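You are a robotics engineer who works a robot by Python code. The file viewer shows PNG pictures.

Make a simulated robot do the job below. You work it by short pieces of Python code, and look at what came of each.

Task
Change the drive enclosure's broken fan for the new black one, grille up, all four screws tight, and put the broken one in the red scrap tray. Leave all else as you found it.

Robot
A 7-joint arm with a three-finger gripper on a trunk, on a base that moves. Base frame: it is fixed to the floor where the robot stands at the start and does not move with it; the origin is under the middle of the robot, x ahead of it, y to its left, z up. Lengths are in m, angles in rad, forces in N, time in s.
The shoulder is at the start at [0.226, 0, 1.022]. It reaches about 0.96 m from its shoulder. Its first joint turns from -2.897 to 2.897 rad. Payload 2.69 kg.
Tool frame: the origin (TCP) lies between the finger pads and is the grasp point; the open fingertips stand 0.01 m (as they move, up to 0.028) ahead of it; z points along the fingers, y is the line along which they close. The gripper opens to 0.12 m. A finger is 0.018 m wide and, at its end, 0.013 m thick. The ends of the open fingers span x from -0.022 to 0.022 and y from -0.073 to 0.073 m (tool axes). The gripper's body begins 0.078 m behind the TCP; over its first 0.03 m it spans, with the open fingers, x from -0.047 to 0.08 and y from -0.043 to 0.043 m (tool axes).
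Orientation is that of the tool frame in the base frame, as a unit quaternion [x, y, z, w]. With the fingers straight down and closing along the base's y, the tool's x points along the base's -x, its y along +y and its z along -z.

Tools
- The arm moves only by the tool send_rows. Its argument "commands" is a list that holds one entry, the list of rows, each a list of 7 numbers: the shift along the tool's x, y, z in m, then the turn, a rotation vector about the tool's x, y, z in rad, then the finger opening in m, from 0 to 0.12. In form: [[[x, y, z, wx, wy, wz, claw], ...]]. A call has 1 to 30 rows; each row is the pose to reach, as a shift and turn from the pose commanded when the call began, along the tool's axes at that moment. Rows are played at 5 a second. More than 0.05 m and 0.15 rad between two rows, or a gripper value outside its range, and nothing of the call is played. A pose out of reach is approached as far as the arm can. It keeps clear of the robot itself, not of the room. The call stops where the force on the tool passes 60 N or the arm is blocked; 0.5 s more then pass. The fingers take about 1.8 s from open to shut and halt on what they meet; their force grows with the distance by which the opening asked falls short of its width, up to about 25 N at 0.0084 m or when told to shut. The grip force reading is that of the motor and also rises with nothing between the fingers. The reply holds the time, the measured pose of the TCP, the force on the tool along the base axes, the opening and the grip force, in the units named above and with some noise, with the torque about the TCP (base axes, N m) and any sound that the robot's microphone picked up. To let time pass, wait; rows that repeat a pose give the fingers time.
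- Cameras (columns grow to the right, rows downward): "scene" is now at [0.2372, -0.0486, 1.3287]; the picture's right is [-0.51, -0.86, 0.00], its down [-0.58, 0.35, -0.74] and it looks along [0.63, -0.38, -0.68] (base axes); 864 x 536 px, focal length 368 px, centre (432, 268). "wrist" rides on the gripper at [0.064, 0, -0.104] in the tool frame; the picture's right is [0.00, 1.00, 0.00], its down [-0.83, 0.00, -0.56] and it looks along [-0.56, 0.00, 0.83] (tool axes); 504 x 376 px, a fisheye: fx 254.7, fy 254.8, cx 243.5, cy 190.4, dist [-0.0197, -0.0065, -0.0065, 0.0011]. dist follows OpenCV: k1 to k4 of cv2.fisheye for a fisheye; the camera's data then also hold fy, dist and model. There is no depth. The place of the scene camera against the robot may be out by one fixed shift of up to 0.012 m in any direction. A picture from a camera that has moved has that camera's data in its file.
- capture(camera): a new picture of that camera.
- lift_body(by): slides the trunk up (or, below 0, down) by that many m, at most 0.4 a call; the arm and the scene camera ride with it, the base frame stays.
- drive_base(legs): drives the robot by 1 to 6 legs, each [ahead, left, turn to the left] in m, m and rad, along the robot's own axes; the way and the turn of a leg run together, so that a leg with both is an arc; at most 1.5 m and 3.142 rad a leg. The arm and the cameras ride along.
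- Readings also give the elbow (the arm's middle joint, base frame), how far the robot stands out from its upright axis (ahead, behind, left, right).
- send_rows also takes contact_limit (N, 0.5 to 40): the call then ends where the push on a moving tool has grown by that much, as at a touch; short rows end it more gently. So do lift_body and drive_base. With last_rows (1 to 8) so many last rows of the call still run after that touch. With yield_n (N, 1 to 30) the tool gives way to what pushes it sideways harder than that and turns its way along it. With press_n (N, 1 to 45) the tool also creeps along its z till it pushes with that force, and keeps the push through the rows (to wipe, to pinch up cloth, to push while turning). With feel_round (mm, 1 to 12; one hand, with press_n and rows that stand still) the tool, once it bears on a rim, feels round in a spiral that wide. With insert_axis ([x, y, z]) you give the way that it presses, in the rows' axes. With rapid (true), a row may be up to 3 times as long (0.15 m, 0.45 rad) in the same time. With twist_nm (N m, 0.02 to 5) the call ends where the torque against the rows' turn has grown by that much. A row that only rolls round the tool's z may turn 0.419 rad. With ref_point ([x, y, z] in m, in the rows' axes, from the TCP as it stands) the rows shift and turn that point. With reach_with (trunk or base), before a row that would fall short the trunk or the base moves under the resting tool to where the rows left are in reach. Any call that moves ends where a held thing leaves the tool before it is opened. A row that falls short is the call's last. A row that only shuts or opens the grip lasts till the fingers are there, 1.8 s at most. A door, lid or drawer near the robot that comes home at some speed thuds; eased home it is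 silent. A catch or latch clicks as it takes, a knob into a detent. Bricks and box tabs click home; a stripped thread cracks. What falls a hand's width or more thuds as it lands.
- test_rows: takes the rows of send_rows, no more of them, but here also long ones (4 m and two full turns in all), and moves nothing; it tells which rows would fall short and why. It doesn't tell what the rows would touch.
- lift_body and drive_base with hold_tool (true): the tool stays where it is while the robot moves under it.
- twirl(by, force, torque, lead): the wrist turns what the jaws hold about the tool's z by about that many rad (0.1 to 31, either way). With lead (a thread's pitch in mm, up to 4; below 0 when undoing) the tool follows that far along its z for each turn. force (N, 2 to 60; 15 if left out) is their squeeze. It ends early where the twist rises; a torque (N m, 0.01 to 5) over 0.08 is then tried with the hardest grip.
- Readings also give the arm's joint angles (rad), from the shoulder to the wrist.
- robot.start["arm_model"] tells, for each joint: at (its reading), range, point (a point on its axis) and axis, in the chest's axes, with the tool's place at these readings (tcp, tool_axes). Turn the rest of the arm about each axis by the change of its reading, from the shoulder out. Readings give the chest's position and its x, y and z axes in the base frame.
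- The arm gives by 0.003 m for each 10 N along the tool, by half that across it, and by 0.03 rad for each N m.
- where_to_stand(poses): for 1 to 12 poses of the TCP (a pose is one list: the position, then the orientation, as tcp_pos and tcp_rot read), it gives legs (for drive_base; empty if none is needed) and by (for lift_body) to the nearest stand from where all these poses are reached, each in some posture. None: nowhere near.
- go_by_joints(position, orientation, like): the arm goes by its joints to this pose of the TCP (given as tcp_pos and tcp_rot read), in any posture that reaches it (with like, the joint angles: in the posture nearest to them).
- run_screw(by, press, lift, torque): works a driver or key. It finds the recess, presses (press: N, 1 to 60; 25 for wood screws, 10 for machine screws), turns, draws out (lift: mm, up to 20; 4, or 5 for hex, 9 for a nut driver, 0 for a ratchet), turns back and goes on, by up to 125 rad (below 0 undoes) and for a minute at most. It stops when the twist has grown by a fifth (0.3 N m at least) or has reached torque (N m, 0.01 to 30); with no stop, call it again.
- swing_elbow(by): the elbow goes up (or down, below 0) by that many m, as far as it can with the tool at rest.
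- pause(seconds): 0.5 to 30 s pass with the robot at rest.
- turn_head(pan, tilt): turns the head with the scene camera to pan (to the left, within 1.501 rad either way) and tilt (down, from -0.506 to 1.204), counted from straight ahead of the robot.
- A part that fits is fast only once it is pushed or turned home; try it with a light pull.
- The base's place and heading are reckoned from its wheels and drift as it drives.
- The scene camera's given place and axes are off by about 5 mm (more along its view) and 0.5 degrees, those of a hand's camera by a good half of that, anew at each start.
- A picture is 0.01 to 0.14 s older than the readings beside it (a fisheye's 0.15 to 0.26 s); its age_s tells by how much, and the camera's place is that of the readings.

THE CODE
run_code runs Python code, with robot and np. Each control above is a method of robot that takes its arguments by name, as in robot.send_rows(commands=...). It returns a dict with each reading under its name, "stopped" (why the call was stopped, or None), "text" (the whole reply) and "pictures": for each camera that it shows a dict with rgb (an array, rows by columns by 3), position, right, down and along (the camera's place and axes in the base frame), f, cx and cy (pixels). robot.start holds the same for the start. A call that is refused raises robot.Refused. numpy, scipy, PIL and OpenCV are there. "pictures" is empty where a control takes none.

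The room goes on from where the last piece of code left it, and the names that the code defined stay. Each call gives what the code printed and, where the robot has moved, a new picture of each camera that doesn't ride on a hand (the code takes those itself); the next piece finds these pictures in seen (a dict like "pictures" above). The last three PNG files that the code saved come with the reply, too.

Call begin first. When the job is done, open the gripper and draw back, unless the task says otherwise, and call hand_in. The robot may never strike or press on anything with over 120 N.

Request:
begin()

```text
The code runs in /workdir/runs/start0.
time: 0.0
tcp_pos: [0.2906, -0.3091, 1.0903]
tcp_rot: [0.0, 1.0, 0.0, 0.0]
force: [0.0, -0.8, 0.1]
moment: [-0.01, 0.03, 0.0]
opening: 0.12
grasp_force: 0.0
joint angles: [0.047, 2.136, 0.96, 2.037, 0.782, 1.763, 0.794]
elbow: [0.5207, -0.039, 1.2351]
trunk travel left (down, up): [-0.599, 0.014]
robot x, y, heading: [0.0013, 0.0002, -0.002]
stands out: [0.596, 0.306, 0.306, 0.391]
chest position: [0.1265, 0.0002, 1.0227]
chest axes: [[1.0, 0.0, 0.0], [0.0, 1.0, 0.0], [0.0, 0.0, 1.0]]
head pan, tilt: [-0.539, 0.744]
at 0 s; pictures: scene
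```

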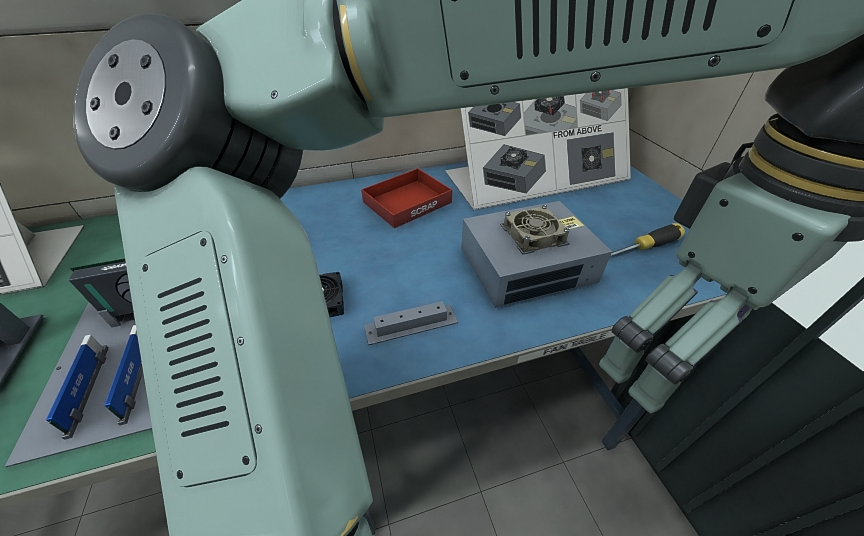

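```python
import json, time
from PIL import Image
s=robot.start
for k,v in s.items():
    if k!='pictures': print(k, v if k!='text' else '')
for k,p in s['pictures'].items():
    print(k,{a:b for a,b in p.items() if a!='rgb'})
r=robot.capture(camera='wrist')
p=r['pictures']['wrist']
print({a:b for a,b in p.items() if a!='rgb'})
Image.fromarray(p['rgb']).resize((1008,752),Image.LANCZOS).save('w.png')
Image.fromarray(s['pictures']['scene']['rgb']).crop((330,70,730,370)).resize((1600,1200),Image.LANCZOS).save('s.png')
```

```text
stopped None
text 
time 0.0
tcp_pos [0.2906, -0.3091, 1.0903]
tcp_rot [0.0, 1.0, 0.0, 0.0]
force [0.0, -0.8, 0.1]
moment [-0.01, 0.03, 0.0]
opening 0.12
grasp_force 0.0
joint angles [0.047, 2.136, 0.96, 2.037, 0.782, 1.763, 0.794]
elbow [0.5207, -0.039, 1.2351]
trunk travel left (down, up) [-0.599, 0.014]
robot x, y, heading [0.0013, 0.0002, -0.002]
stands out [0.596, 0.306, 0.306, 0.391]
chest position [0.1265, 0.0002, 1.0227]
chest axes [[1.0, 0.0, 0.0], [0.0, 1.0, 0.0], [0.0, 0.0, 1.0]]
head pan, tilt [-0.539, 0.744]
arm_model {'at': [0.04747, 2.13558, 0.9608, 2.03732, 0.78278, 1.76313, 0.79465], 'range': [[-2.86234, 2.86234], [-1.15192, 2.16421], [-2.56563, 2.56563], [0.03491, 2.56563], [-2.86234, 2.86234], [-2.00713, 2.00713], [-3.00197, 3.00197]], 'point': [[0.1, 0.0, 0.1], [0.1, 0.0, 0.0], [0.1911, -0.0043, 0.0578], [0.3916, -0.0428, 0.2098], [0.3334, -0.1375, 0.2564], [0.165, -0.3089, 0.3032], [0.165, -0.3089, 0.2332]], 'axis': [[0.0, 0.0, -1.0], [-0.0475, -0.9989, 0.0], [0.8437, -0.0401, 0.5353], [0.4111, -0.593, -0.6923], [-0.6879, -0.7002, 0.1913], [0.7133, -0.7008, -0.0002], [-0.0002, 0.0, -1.0]], 'slides': [False, False, False, False, False, False, False], 'tcp': [0.165, -0.3089, 0.0678], 'tool_axes': [[-1.0, 0.0004, 0.0002], [0.0004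, 1.0, 0.0], [-0.0002, 0.0, -1.0]]}
scene {'position': array([ 0.2372, -0.0486,  1.3287]), 'right': array([-0.5136, -0.858 ,  0.    ]), 'down': array([-0.5809,  0.3478, -0.7359]), 'along': array([ 0.6314, -0.378 , -0.6771]), 'f': 368.2, 'cx': 432.0, 'cy': 268.0, 'age_s': 0.025}
wrist {'position': array([ 0.2271, -0.3093,  1.1937]), 'right': array([-5.e-03,  1.e+00,  2.e-04]), 'down': array([0.8311, 0.004 , 0.5562]), 'along': array([ 0.5562,  0.003 , -0.8311]), 'f': 254.7, 'cx': 243.5, 'cy': 190.4, 'fy': 254.8, 'dist': array([-0.0197, -0.0065, -0.0065,  0.0011]), 'model': 'fisheye', 'age_s': 0.184}
{'position': array([ 0.2271, -0.3093,  1.1937]), 'right': array([-5.e-03,  1.e+00,  2.e-04]), 'down': array([0.8311, 0.004 , 0.5562]), 'along': array([ 0.5562,  0.003 , -0.8311]), 'f': 254.7, 'cx': 243.5, 'cy': 190.4, 'fy': 254.8, 'dist': array([-0.0197, -0.0065, -0.0065,  0.0011]), 'model': 'fisheye', 'age_s': 0.184}
at 0 s; pictures: w.png, s.png
```

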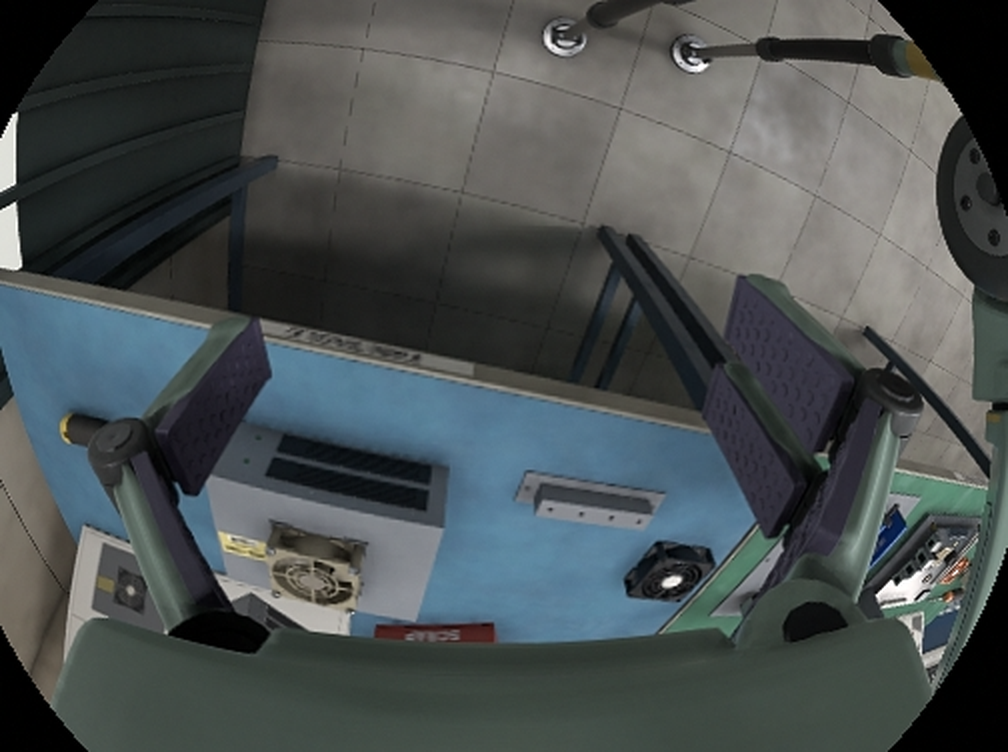

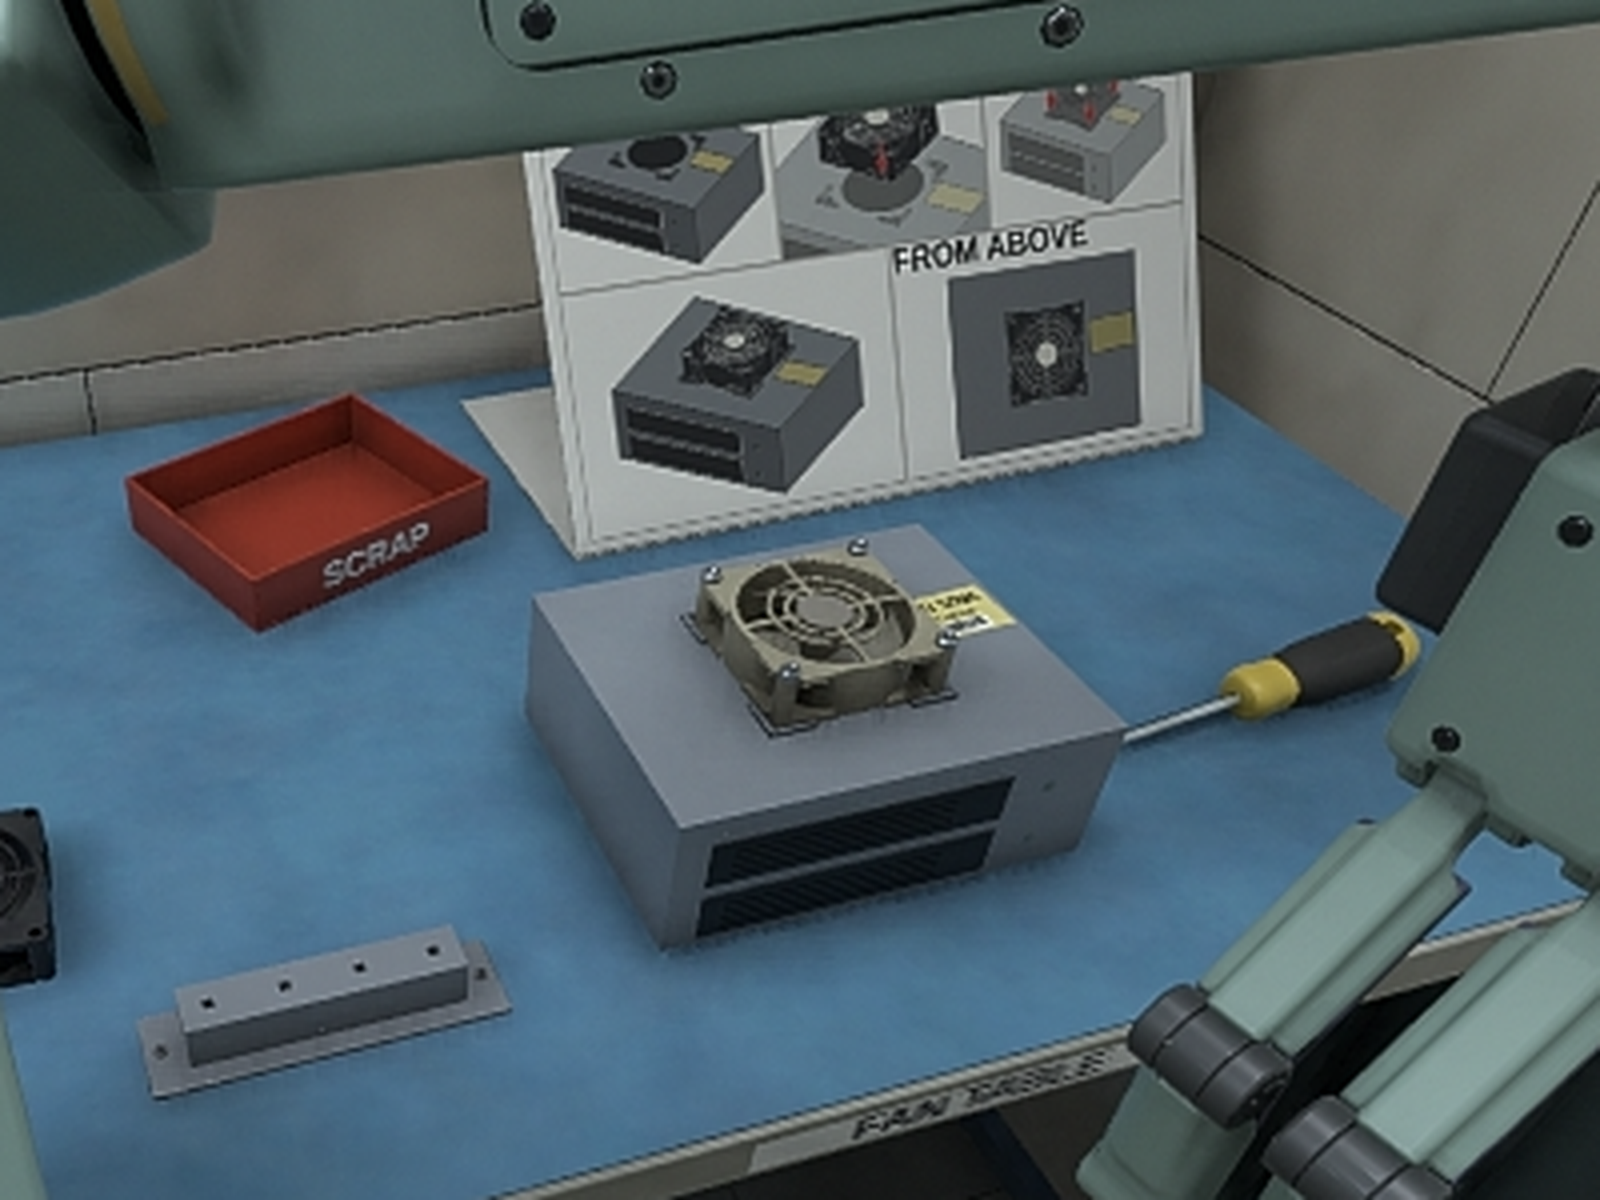

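```python
import cv2
from scipy.spatial.transform import Rotation as Rot
from PIL import ImageDraw
np.set_printoptions(precision=4,suppress=True,linewidth=160)
def ray(p,u,v):
    if p.get('model')=='fisheye':
        xd=(u-p['cx'])/p['f']; yd=(v-p['cy'])/p['fy']; td=np.hypot(xd,yd); k=p['dist']; t=td
        for _ in range(20):
            f=t*(1+k[0]*t**2+k[1]*t**4+k[2]*t**6+k[3]*t**8)-td
            df=1+3*k[0]*t**2+5*k[1]*t**4+7*k[2]*t**6+9*k[3]*t**8
            t-=f/df
        d=np.array([np.sin(t)*xd/max(td,1e-9),np.sin(t)*yd/max(td,1e-9),np.cos(t)])
    else:
        d=np.array([(u-p['cx'])/p['f'],(v-p['cy'])/p['f'],1.]); d/=np.linalg.norm(d)
    d=d[0]*np.array(p['right'])+d[1]*np.array(p['down'])+d[2]*np.array(p['along'])
    return np.array(p['position'],float),d/np.linalg.norm(d)
def proj(p,X):
    X=np.asarray(X,float); D=X-np.array(p['position'])
    x=D@np.array(p['right']); y=D@np.array(p['down']); z=D@np.array(p['along'])
    if p.get('model')=='fisheye':
        r=np.hypot(x,y); t=np.arctan2(r,z); k=p['dist']
        td=t*(1+k[0]*t**2+k[1]*t**4+k[2]*t**6+k[3]*t**8); r=np.maximum(r,1e-12)
        return np.stack([p['cx']+p['f']*td*x/r,p['cy']+p['fy']*td*y/r],-1)
    return np.stack([p['cx']+p['f']*x/z,p['cy']+p['f']*y/z],-1)
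def onz(p,u,v,z):
    o,d=ray(p,u,v); return o+d*(z-o[2])/d[2]
def tri(obs):
    A=np.zeros((3,3));b=np.zeros(3);rs=[]
    for p,u,v in obs:
        o,d=ray(p,u,v); M=np.eye(3)-np.outer(d,d); A+=M; b+=M@o; rs.append((o,M))
    X=np.linalg.solve(A,b)
    return X,np.array([np.linalg.norm(M@(X-o)) for o,M in rs])
S0=s['pictures']['scene']; W0=p
for a,b in [((382,321),(320,261.5)),((438,308),(275.5,253.5)),((500,277),(222,263)),((535,222),(157,290))]:
    print(tri([(S0,*a),(W0,*b)]))
```

```text
(array([ 0.5787, -0.1658,  0.899 ]), array([0.0022, 0.0022]))
(array([ 0.5581, -0.2516,  0.8956]), array([0.0005, 0.0005]))
(array([ 0.5257, -0.3402,  0.9448]), array([0., 0.]))
(array([ 0.5792, -0.4523,  0.9693]), array([0.0019, 0.0019]))
at 0 s; pictures: none, as the robot has not moved
```

```python
import datetime
LAST={'r':robot.start}
def upd(r):
    if 'tcp_pos' in r: LAST['r']=r
    return r
def pose():
    r=LAST['r']; return np.array(r['tcp_pos'],float),Rot.from_quat(r['tcp_rot'])
def brief(r):
    keys=['time','tcp_pos','tcp_rot','force','moment','opening','grasp_force','joint angles','elbow','stopped']
    print(' | '.join(f"{k}:{r.get(k)}" for k in keys))
    for l in r.get('text','').split('\n'):
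        if l and not any(l.startswith(k) for k in keys+['trunk travel','robot x','stands out','chest','head pan']): print('   >>',l)
def Rdown(yaw=0.,tilt=0.):
    # fingers down; yaw about base z; tilt>0 swings fingers forward (to -tool x)
    return Rot.from_euler('z',yaw)*Rot.from_quat([0,1,0,0])*Rot.from_euler('y',-tilt)
CLAW=[0.12]
def mkrows(P,R,claw=None,step=0.04,astep=0.12,P0=None,R0=None,hold=0):
    p0,r0=pose()
    if P0 is not None: p0,r0=P0,R0
    claw=CLAW[0] if claw is None else claw
    d=r0.inv().apply(np.array(P)-p0); w=(r0.inv()*R).as_rotvec()
    n=max(1,int(np.ceil(max(np.linalg.norm(d)/step,np.linalg.norm(w)/astep))))
    rows=[[*map(float,d*i/n),*map(float,w*i/n),float(claw)] for i in range(1,n+1)]
    return rows+[rows[-1]]*hold
def send(rows,**kw):
    r=upd(robot.send_rows(commands=[rows],**kw)); CLAW[0]=rows[-1][6]; return r
def goto(P,R=None,claw=None,step=0.04,astep=0.12,hold=0,quiet=False,**kw):
    if R is None: R=pose()[1]
    for it in range(5):
        rows=mkrows(P,R,claw,step,astep,hold=hold)
        r=send(rows[:30],**kw)
        if len(rows)<=30 or r['stopped']: break
    if not quiet or r['stopped']: brief(r)
    return r
def cap(cam='wrist',name=None,scale=2):
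    r=robot.capture(camera=cam); p=r['pictures'][cam]
    if name:
        im=Image.fromarray(p['rgb']); im.resize((im.width*scale,im.height*scale),Image.LANCZOS).save(name)
    return p
print(Rdown(0,0.3).apply([0,0,1]))
r=robot.capture(camera='wrist'); print(r.keys())
print(robot.test_rows(commands=[mkrows([0.42,-0.45,1.16],Rdown(-0.25,0.3))])['text'])
```

```text
[ 0.2955  0.     -0.9553]
dict_keys(['stopped', 'text', 'taken', 'pictures'])
every row is in reach
at 0 s; pictures: scene
```

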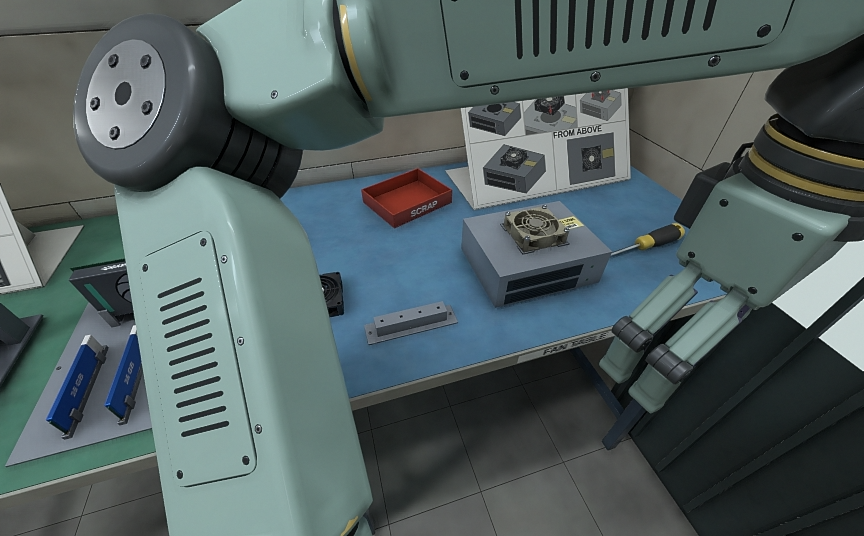

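```python
r=goto([0.45,-0.45,1.14],Rdown(-0.25,0.5))
def show(p,name,scale=2,box=None,rot=True):
    im=Image.fromarray(p['rgb'])
    if box: im=im.crop(box)
    im=im.resize((im.width*scale,im.height*scale),Image.LANCZOS)
    if rot: im=im.rotate(180)
    im.save(name)
W1=cap(); show(W1,'w.png',3)
```

```text
time:1.7 | tcp_pos:[0.451, -0.4505, 1.1402] | tcp_rot:[0.12, 0.962, -0.029, 0.242] | force:[-0.2, -1.1, 0.2] | moment:[0.01, 0.0, 0.0] | opening:0.12 | grasp_force:0.0 | joint angles:[0.288, 2.169, 1.216, 1.627, 1.435, 1.939, 1.438] | elbow:[0.4945, -0.1139, 1.2358] | stopped:None
   >> joints allow a turn about the tool's z of: [1.571, -4.363]
at 2 s; pictures: scene, w.png
```

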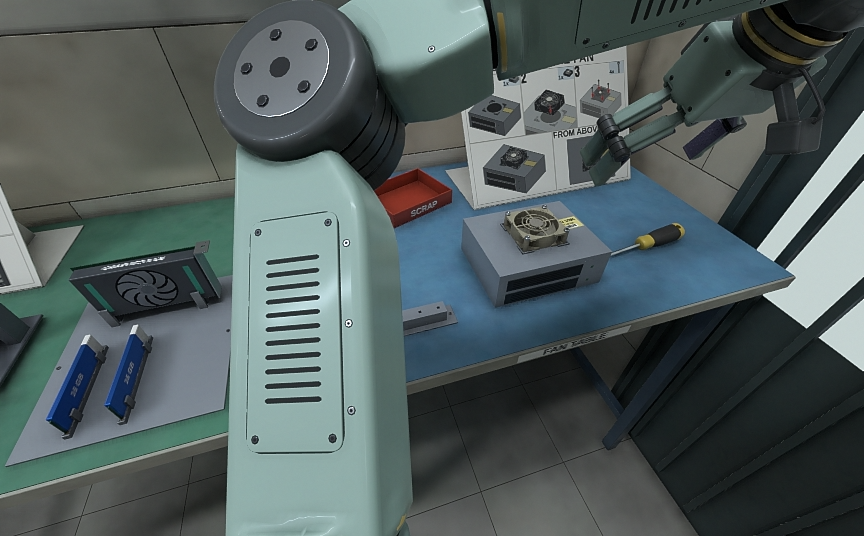

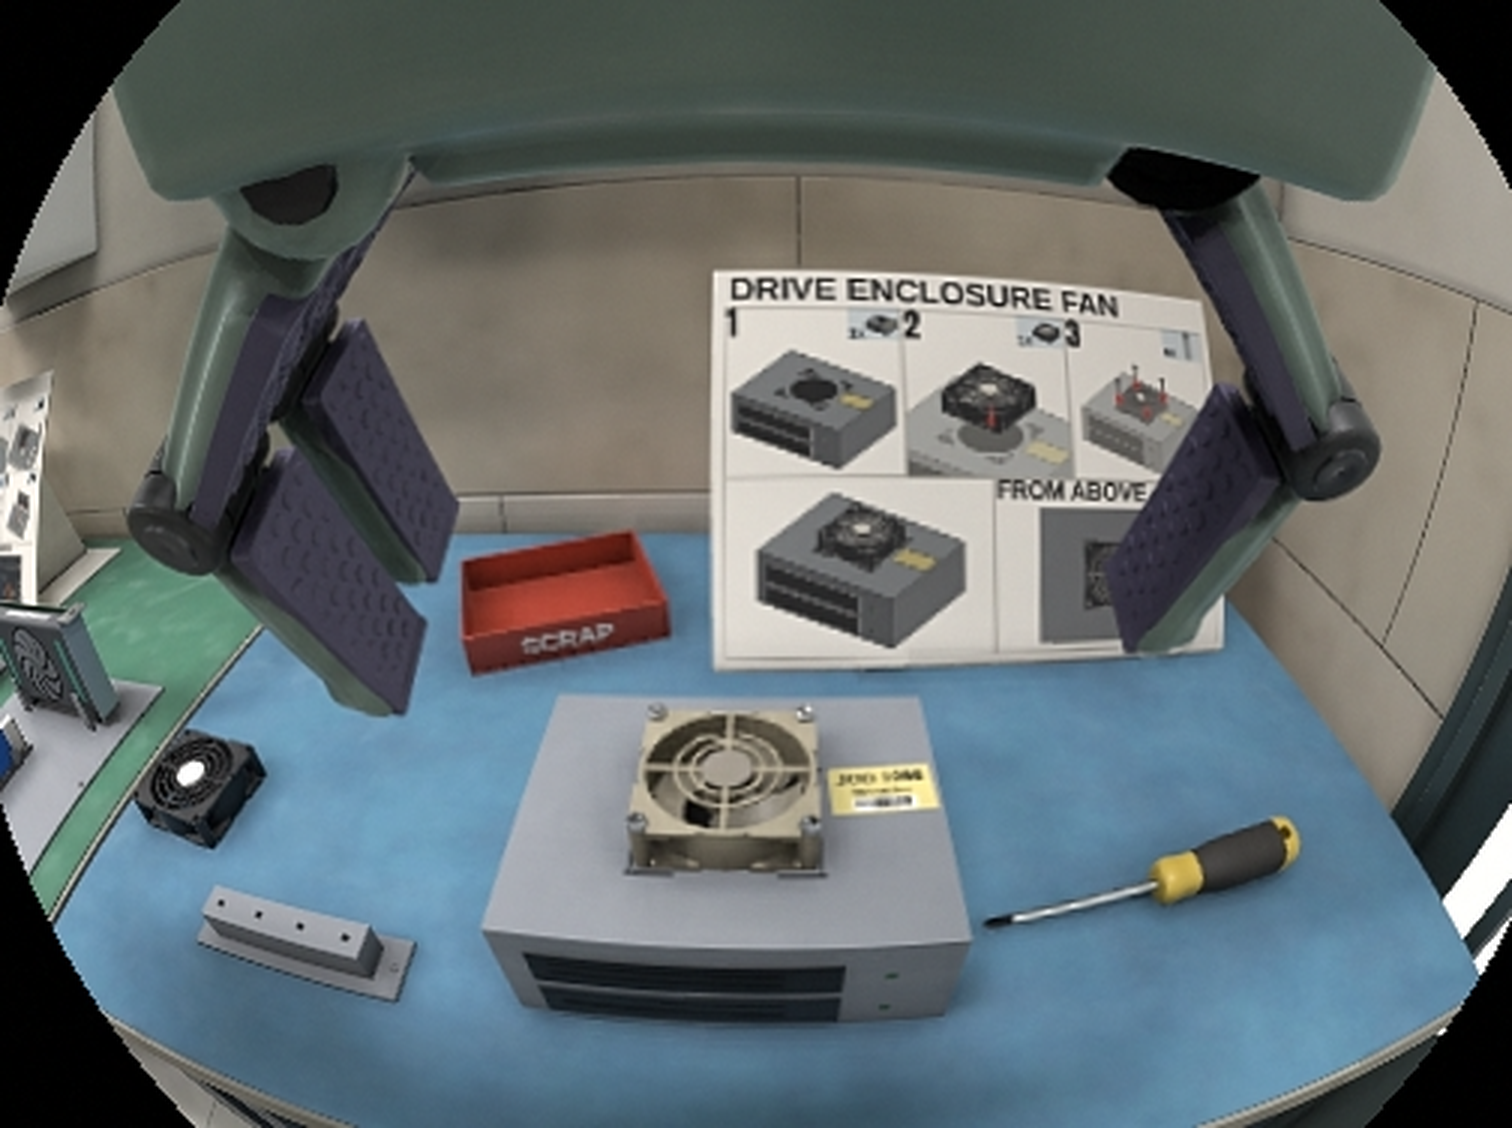

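```python
def dp(p,X,Y,k=3,box=None):
    # display px (rotated, scale k) -> raw
    H,W=p['rgb'].shape[:2]
    x0,y0,x1,y1=box if box else (0,0,W,H)
    return (p, x1-(X+0.5)/k-0.5, y1-(Y+0.5)/k-0.5)
S1=seen['scene']
names=['encl FL','encl FR','encl BL','encl BR','screwFL','screwFR','screwBL','screwBR','tray FL top','tray BR top','poster BL','poster BR','driver end','table FR']
sc=[(500,277),(611,252),(463,219),(560,201),(527.5,238),(566.5,229.5),(508,213.5),(544.5,206.5),(394,215),(418,168.5),(475,209),(630,179),(683,229)]
wr=[(484,930),(971,940),(559,696),(919,698),(638,821),(810,823),(657,711),(805,713),(464,640),(634,534),(715,668),(1222,647),(1296,840)]
for n,a,b in zip(names,sc,wr): print(n,*tri([(S1,*a),dp(W1,*b)]))
r=goto([0.54,-0.44,1.06],Rdown(-0.25,0.0),hold=2)
W2=cap(); show(W2,'w.png',3)
```

```text
encl FL [ 0.5346 -0.3462  0.9386] [0.0035 0.0035]
encl FR [ 0.4854 -0.5354  0.9424] [0.004 0.004]
encl BL [ 0.6862 -0.3826  0.9415] [0.0028 0.0028]
encl BR [ 0.6319 -0.5693  0.9481] [0.0024 0.0024]
screwFL [ 0.56   -0.418   0.9684] [0.0034 0.0034]
screwFR [ 0.5415 -0.4841  0.9715] [0.0032 0.0032]
screwBL [ 0.6269 -0.4337  0.9703] [0.0029 0.0029]
screwBR [ 0.6081 -0.5001  0.9723] [0.0025 0.0025]
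tray FL top [ 0.8171 -0.3045  0.9015] [0.0033 0.0033]
tray BR top [ 0.9615 -0.4423  0.9017] [0.0015 0.0015]
poster BL [ 0.7799 -0.4834  0.8764] [0.0035 0.0035]
poster BR [ 0.6678 -0.848   0.8988] [0.0028 0.0028]
driver end [ 0.4823 -0.7486  0.9098] [0.0051 0.0051]
time:3.3 | tcp_pos:[0.5403, -0.4393, 1.0617] | tcp_rot:[0.126, 0.992, -0.001, 0.004] | force:[-0.2, -0.4, -0.2] | moment:[0.0, 0.02, 0.03] | opening:0.12 | grasp_force:0.1 | joint angles:[0.218, 1.923, 1.251, 1.36, 1.276, 1.937, 1.705] | elbow:[0.5473, -0.104, 1.1589] | stopped:None
   >> mean force: [-0.08, 0.04, -0.54]
   >> joints allow a turn about the tool's z of: [1.222, -4.712]
at 3 s; pictures: scene, w.png
```

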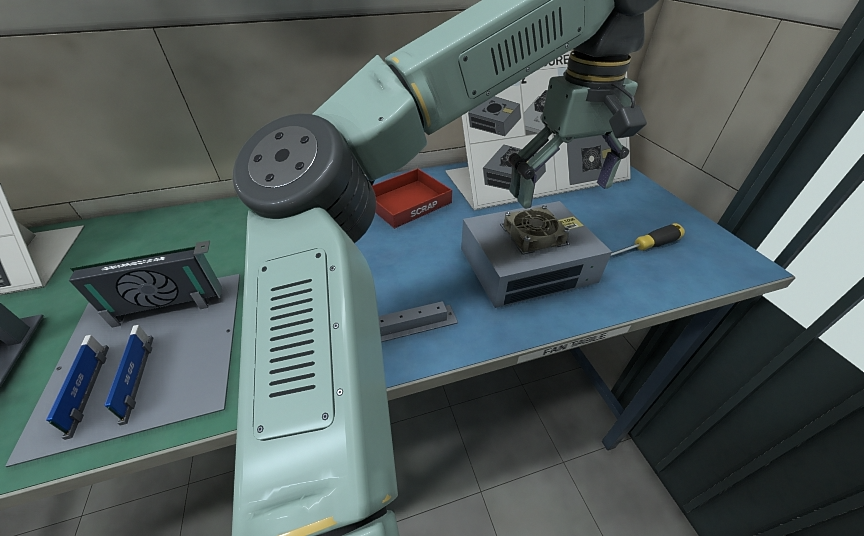

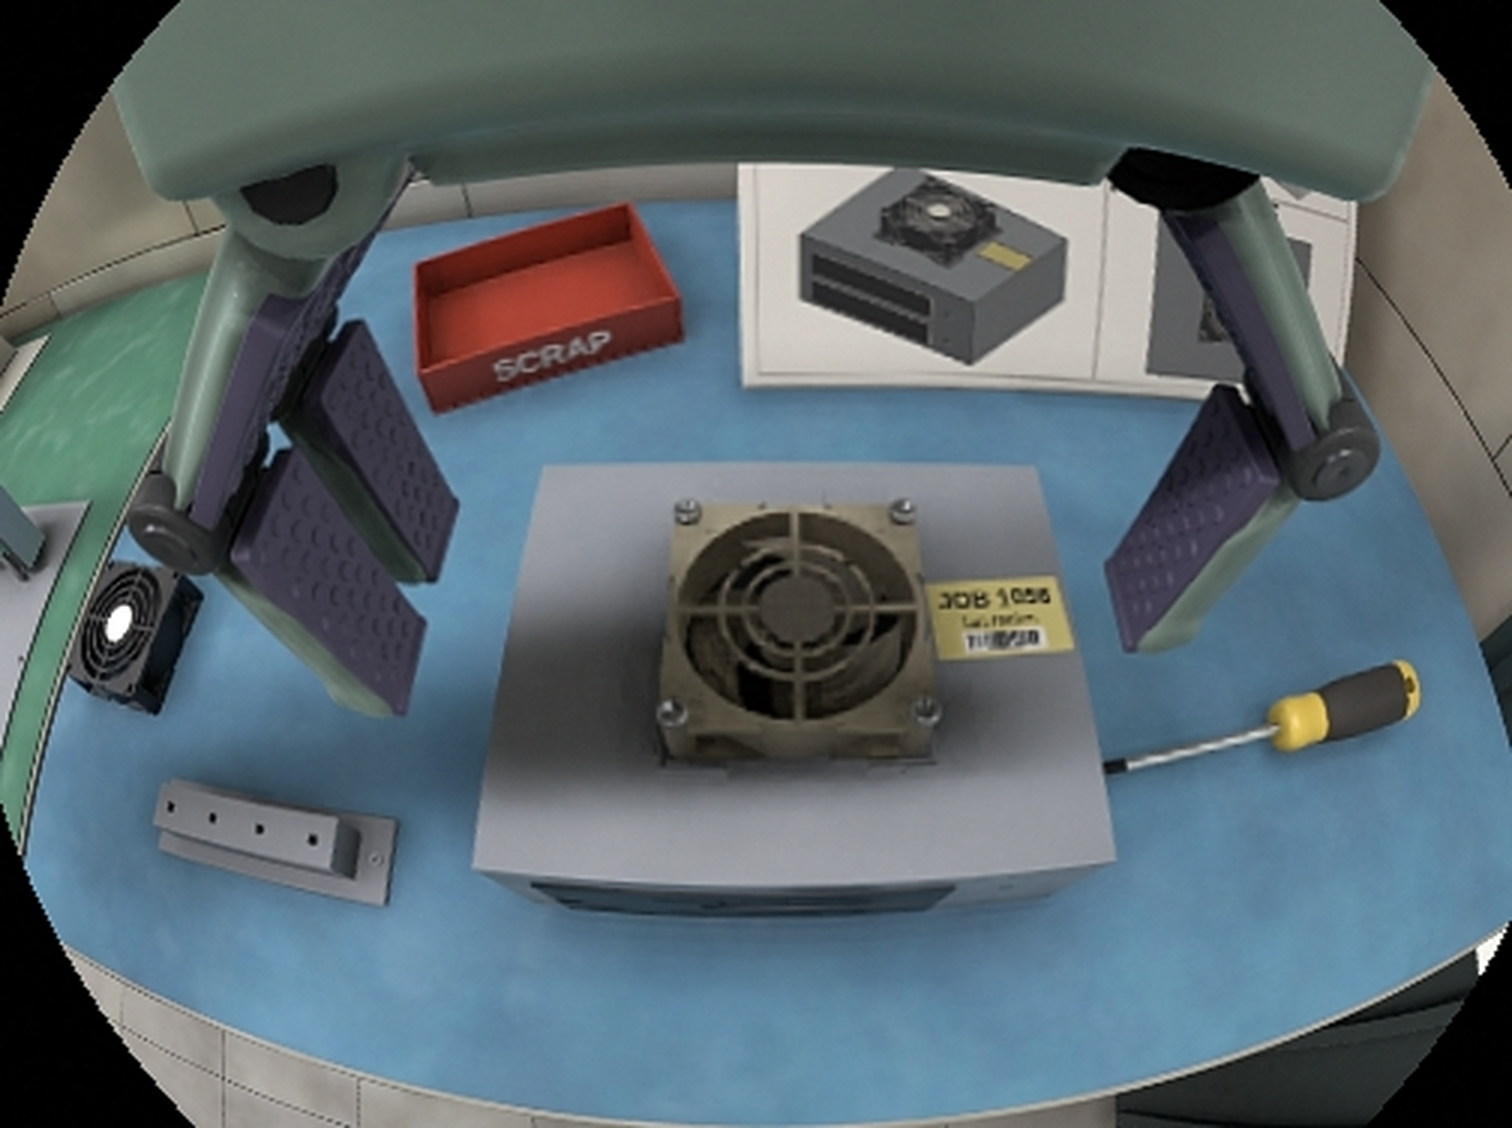

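```python
for i in range(4):
    r=upd(robot.pause(seconds=0.5)); q=cap()
    print(r['tcp_pos'],r['tcp_rot'],r['joint angles'],r['robot x, y, heading'],r['chest position'],q['position'],q['along'],q['right'])
print(r.keys())
VIEWS={}
def look(name,P=None,R=None,**kw):
    if P is not None: goto(P,R,hold=2,quiet=True,**kw)
    r=upd(robot.pause(seconds=0.5)); q=cap(); q['tcp']=np.array(r['tcp_pos']); q['rot']=Rot.from_quat(r['tcp_rot']); q['j']=r['joint angles']
    VIEWS[name]=q; return q
q=look('a')
q=look('b',[0.585,-0.46,1.005],Rdown(-0.25,0.0)); show(q,'w.png',3)
brief(LAST['r'])
```

```text
[0.5405, -0.4394, 1.0615] [0.126, 0.992, -0.001, 0.004] [0.218, 1.923, 1.251, 1.36, 1.278, 1.936, 1.705] [0.0013, 0.0002, -0.002] [0.1265, 0.0002, 1.0231] [ 0.4771 -0.4227  1.1644] [ 0.5464 -0.1379 -0.826 ] [ 0.2447  0.9696 -0.0001]
[0.5405, -0.4394, 1.0615] [0.126, 0.992, -0.001, 0.004] [0.218, 1.923, 1.251, 1.361, 1.278, 1.936, 1.705] [0.0013, 0.0002, -0.002] [0.1265, 0.0002, 1.0231] [ 0.477  -0.4227  1.1644] [ 0.5464 -0.1379 -0.826 ] [ 0.2446  0.9696 -0.0001]
[0.5405, -0.4394, 1.0615] [0.126, 0.992, -0.001, 0.004] [0.218, 1.923, 1.251, 1.361, 1.278, 1.936, 1.705] [0.0013, 0.0002, -0.002] [0.1265, 0.0002, 1.0231] [ 0.477  -0.4227  1.1644] [ 0.5464 -0.1379 -0.826 ] [ 0.2446  0.9696 -0.0001]
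[0.5405, -0.4394, 1.0616] [0.126, 0.992, -0.001, 0.004] [0.218, 1.923, 1.251, 1.361, 1.278, 1.936, 1.705] [0.0013, 0.0002, -0.002] [0.1265, 0.0002, 1.0231] [ 0.477  -0.4227  1.1644] [ 0.5464 -0.1379 -0.826 ] [ 0.2446  0.9696 -0.0001]
dict_keys(['stopped', 'text', 'time', 'tcp_pos', 'tcp_rot', 'force', 'mean force', 'moment', 'opening', 'grasp_force', 'joint angles', 'elbow', 'trunk travel left (down, up)', 'robot x, y, heading', 'stands out', 'chest position', 'chest axes', 'head pan, tilt', 'pictures'])
time:7.3 | tcp_pos:[0.5852, -0.4611, 1.0057] | tcp_rot:[0.125, 0.992, -0.001, 0.002] | force:[-0.1, -0.6, -0.3] | moment:[0.0, 0.01, 0.03] | opening:0.12 | grasp_force:0.1 | joint angles:[0.251, 1.847, 1.34, 1.258, 1.37, 1.869, 1.822] | elbow:[0.5494, -0.1186, 1.1272] | stopped:None
   >> mean force: [0.21, -0.28, 0.0]
at 7 s; pictures: scene, w.png
```

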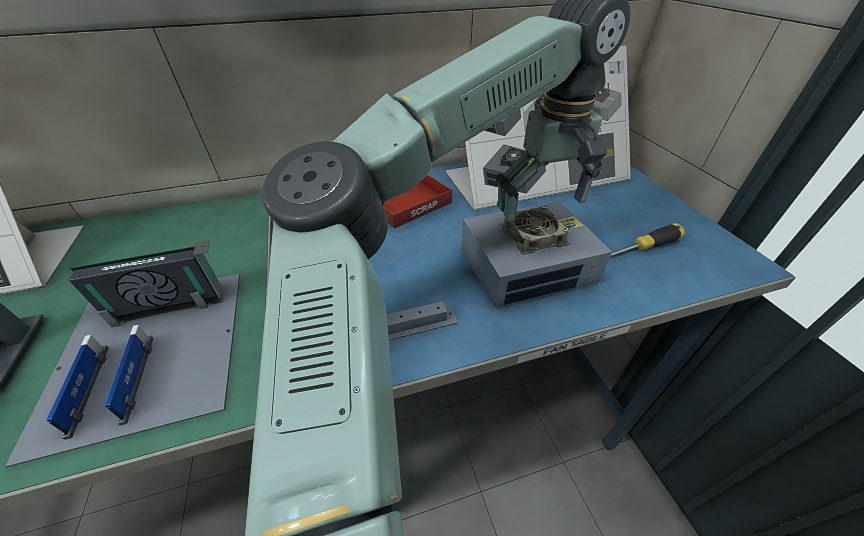

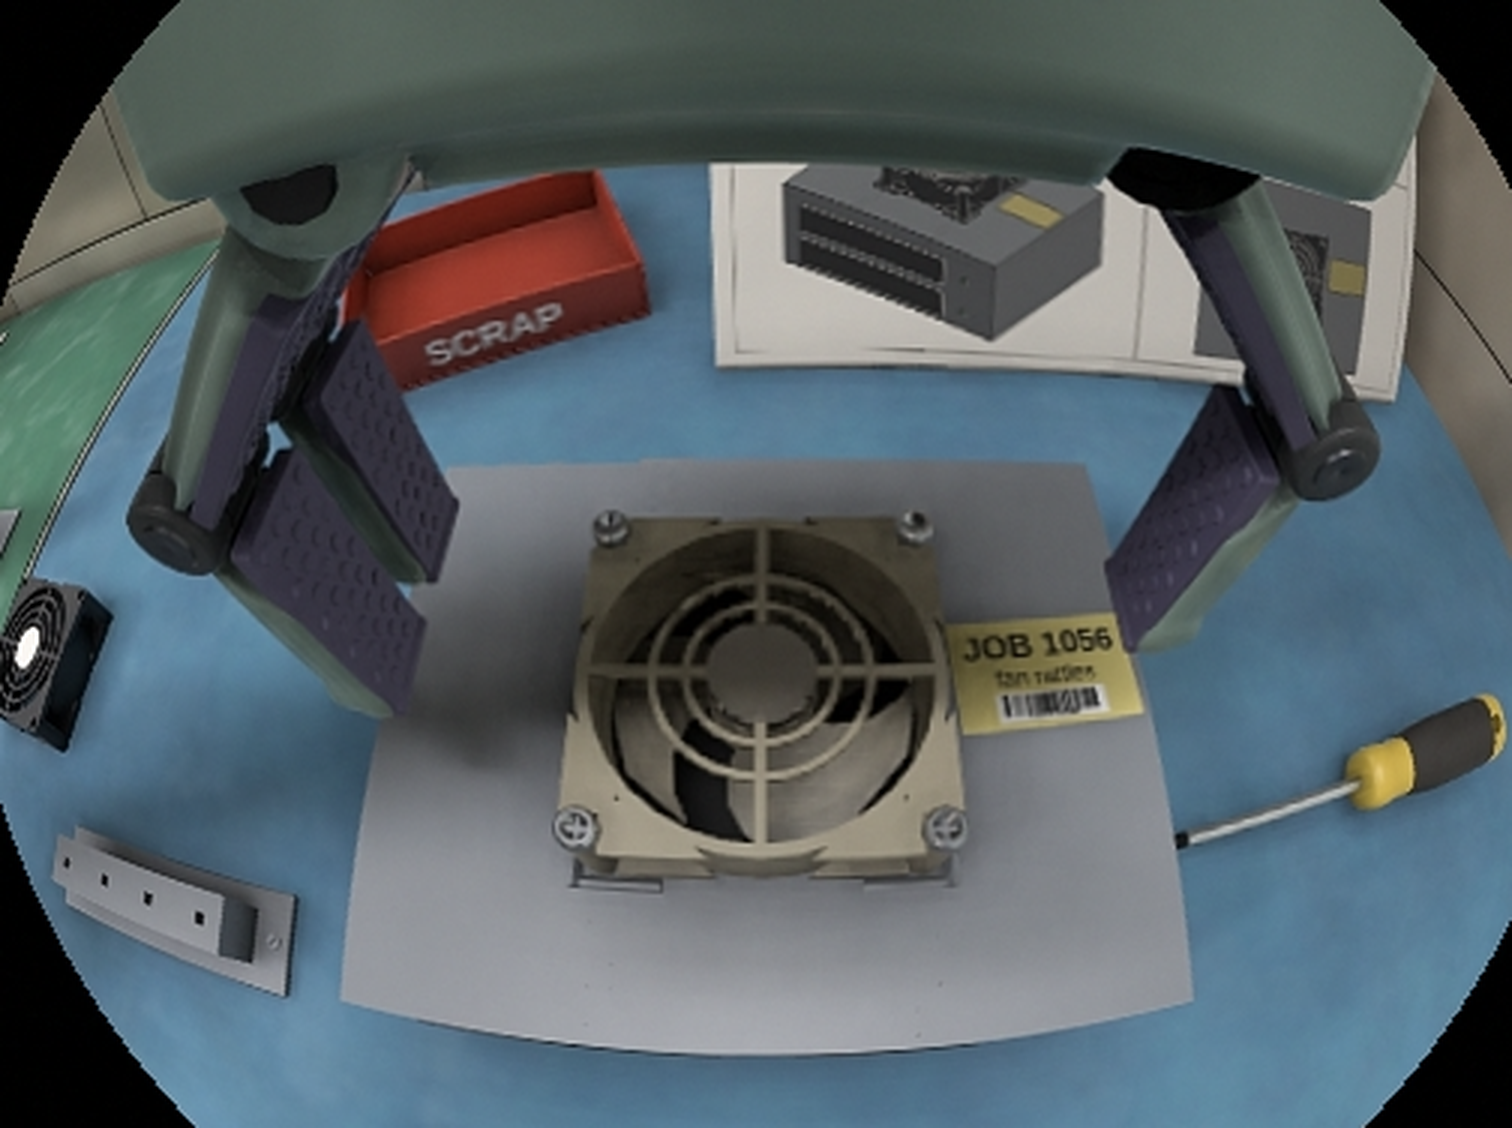

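```python
goto([0.52,-0.45,1.10],Rdown(-0.25,0.0),quiet=True)
def grip(w,n=1,**kw):
    r=send([[0,0,0,0,0,0,float(w)]]*n,**kw); return r
ims=[];sims=[]
FING={}
for w in [0.06,0.03,0.008,0.0]:
    r=grip(w,3); print(w,r['opening'],r['grasp_force'],r['time'])
    q=look('f%d'%(w*1000)); FING[w]=q
    ims.append(Image.fromarray(q['rgb']).rotate(180).crop((130,50,390,260)).resize((780,630),Image.LANCZOS))
    sp=cap('scene'); c=proj(sp,pose()[0]); 
    sims.append(Image.fromarray(sp['rgb']).crop((int(c[0]-70),int(c[1]-80),int(c[0]+90),int(c[1]+40))).resize((800,600),Image.LANCZOS))
def grid(ims,name,nc=2):
    w=max(i.width for i in ims);h=max(i.height for i in ims);nr=(len(ims)+nc-1)//nc
    G=Image.new('RGB',(w*nc,h*nr))
    for k,i in enumerate(ims): G.paste(i,((k%nc)*w,(k//nc)*h))
    G.save(name)
grid(ims,'w.png');grid(sims,'s.png')
```

```text
0.06 0.0599 0.1 9.9
0.03 0.0301 0.0 11.8
0.008 0.0087 0.0 13.5
0.0 0.0 18.4 15.0
at 16 s; pictures: scene, w.png, s.png
```

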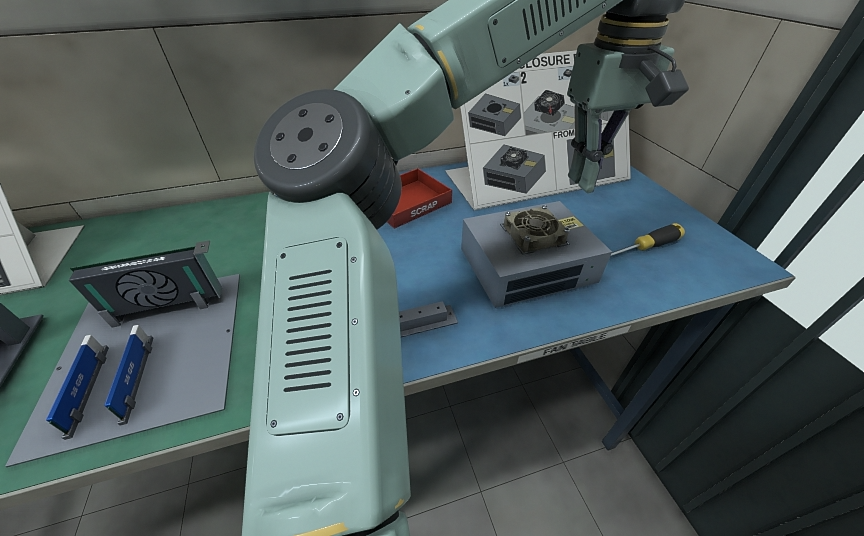

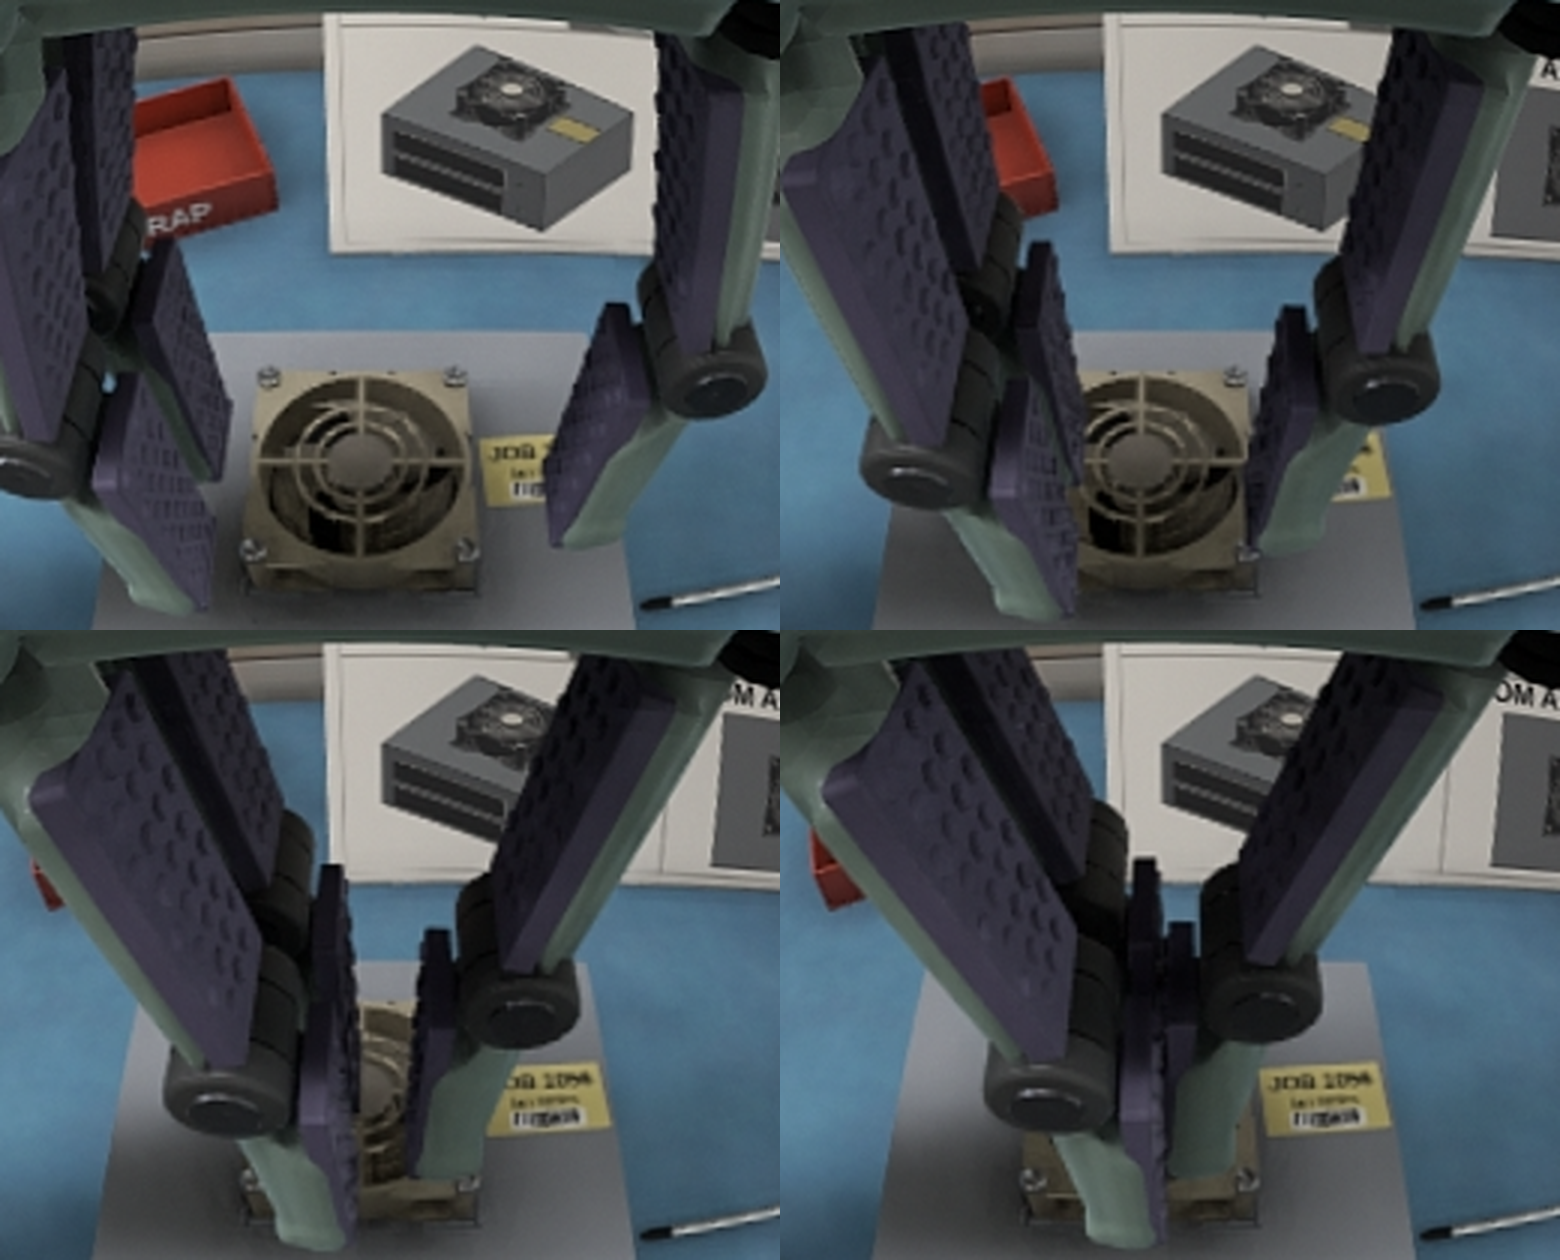

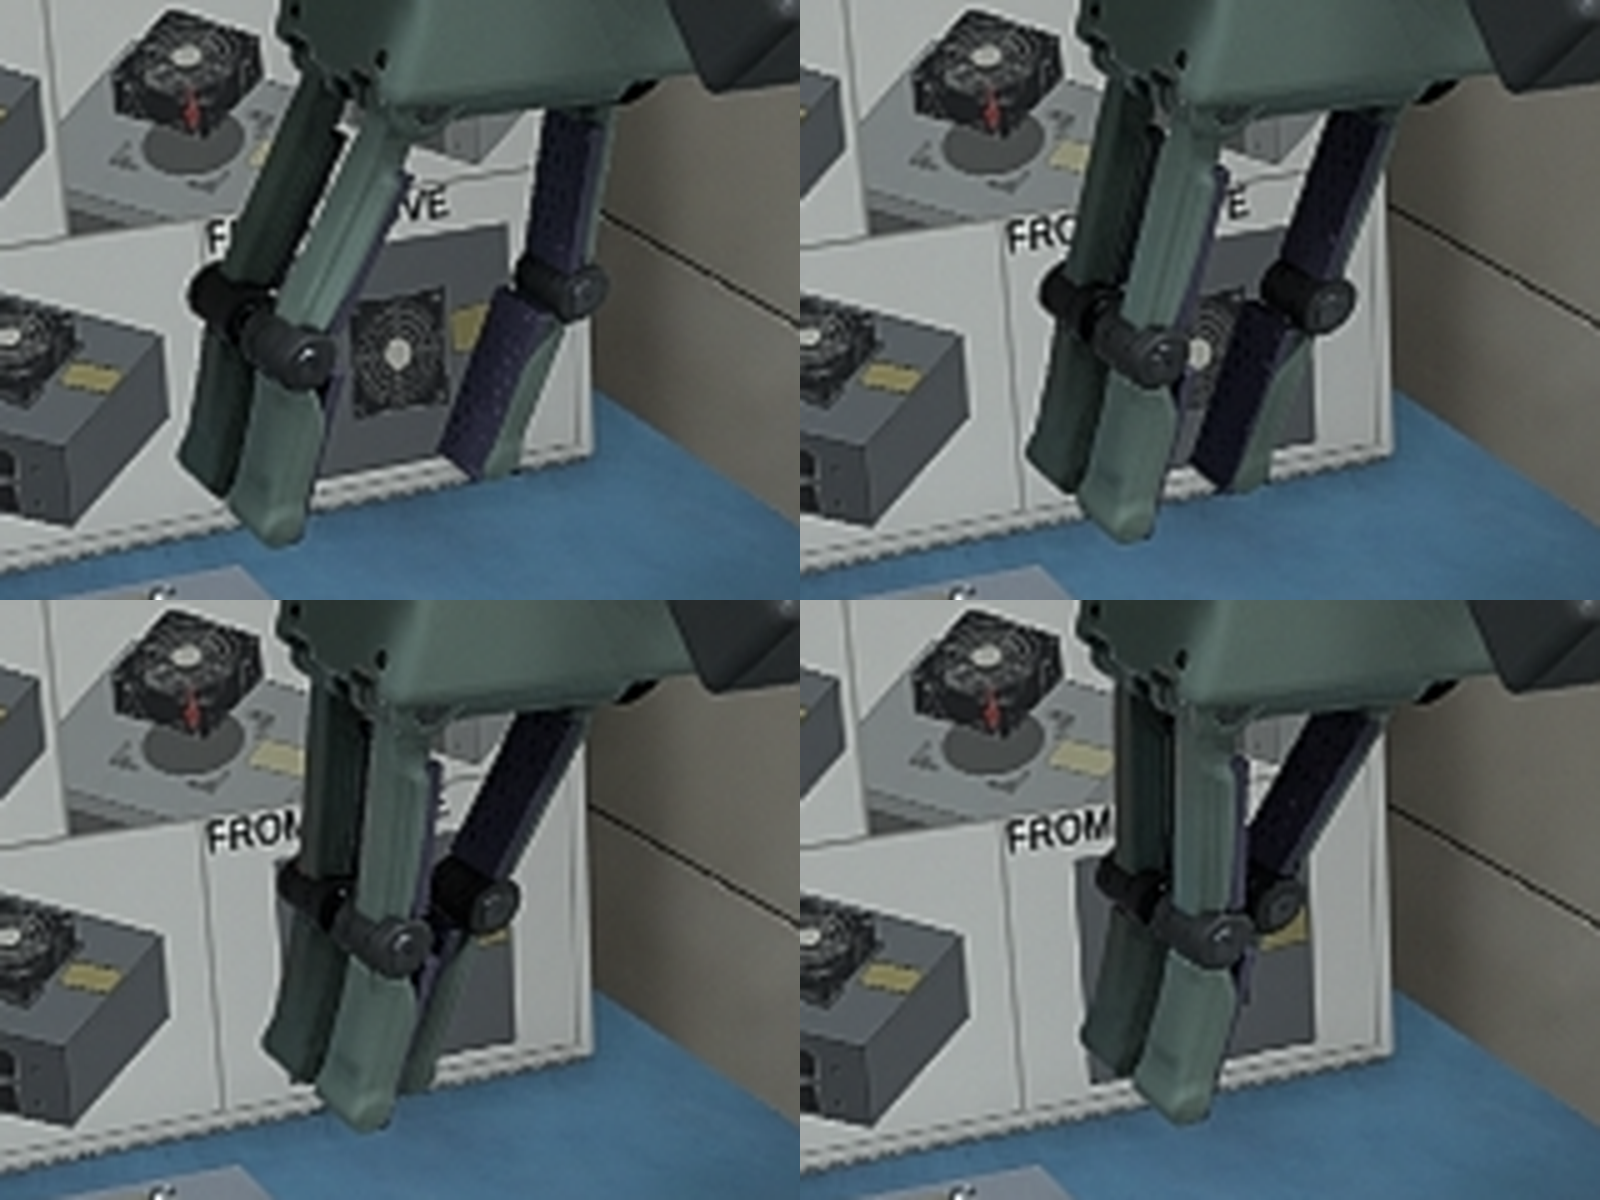

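```python
def camtool(q):
    Ri=q['rot'].inv(); c=dict(q)
    c['position']=Ri.apply(q['position']-q['tcp'])
    for k in ['right','down','along']: c[k]=Ri.apply(q[k])
    return c
for n in VIEWS:
    c=camtool(VIEWS[n]); print(n,c['position'],c['right'],c['down'],c['along'])
c=camtool(VIEWS['b'])
def ony(obs,y):
    o,d=ray(*obs); return o+d*(y-o[1])/d[1]
for X,Y,y in [(425,622,.06),(405,714,.06),(458,500,.06),(437,582,.06),(283,450,.06),(1106,566,-.06),(1127,652,-.06),(1228,385,-.06)]:
    print(X,Y,ony(dp(c,X,Y),y))
grip(0.12,1)
C=np.array([0.585,-0.46,0.97])
for n,yaw in [('c',0.9),('d',-1.3)]:
    print(n,robot.test_rows(commands=[mkrows([0.585,-0.46,1.03],Rdown(yaw))])['text'])
```

```text
a [ 0.0648  0.0003 -0.1033] [ 0.0036  1.     -0.0009] [-0.8306  0.0026 -0.5567] [-0.5567  0.0028  0.8306]
b [ 0.0635 -0.0003 -0.1026] [ 0.0051  1.     -0.0019] [-0.8327  0.0032 -0.5537] [-0.5536  0.0043  0.8327]
f60 [ 0.064   0.0002 -0.1037] [0.0035 1.     0.0009] [-0.831   0.0034 -0.5563] [-0.5562  0.0012  0.8311]
f30 [ 0.064   0.0002 -0.1036] [0.0036 1.     0.0009] [-0.831   0.0034 -0.5563] [-0.5562  0.0012  0.8311]
f8 [ 0.064   0.0002 -0.1036] [0.0036 1.     0.0008] [-0.831   0.0034 -0.5563] [-0.5562  0.0013  0.8311]
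f0 [ 0.064   0.0002 -0.1036] [0.0035 1.     0.0009] [-0.831   0.0034 -0.5563] [-0.5562  0.0012  0.8311]
425 622 [0.0076 0.06   0.0023]
405 714 [0.0243 0.06   0.0027]
458 500 [-0.0181  0.06    0.0021]
437 582 [-0.0007  0.06    0.0029]
283 450 [ 0.0106  0.06   -0.0455]
1106 566 [-0.008  -0.06    0.0084]
1127 652 [ 0.0099 -0.06    0.0081]
1228 385 [-0.0042 -0.06   -0.0422]
c every row is in reach
d every row is in reach
at 17 s; pictures: scene
```

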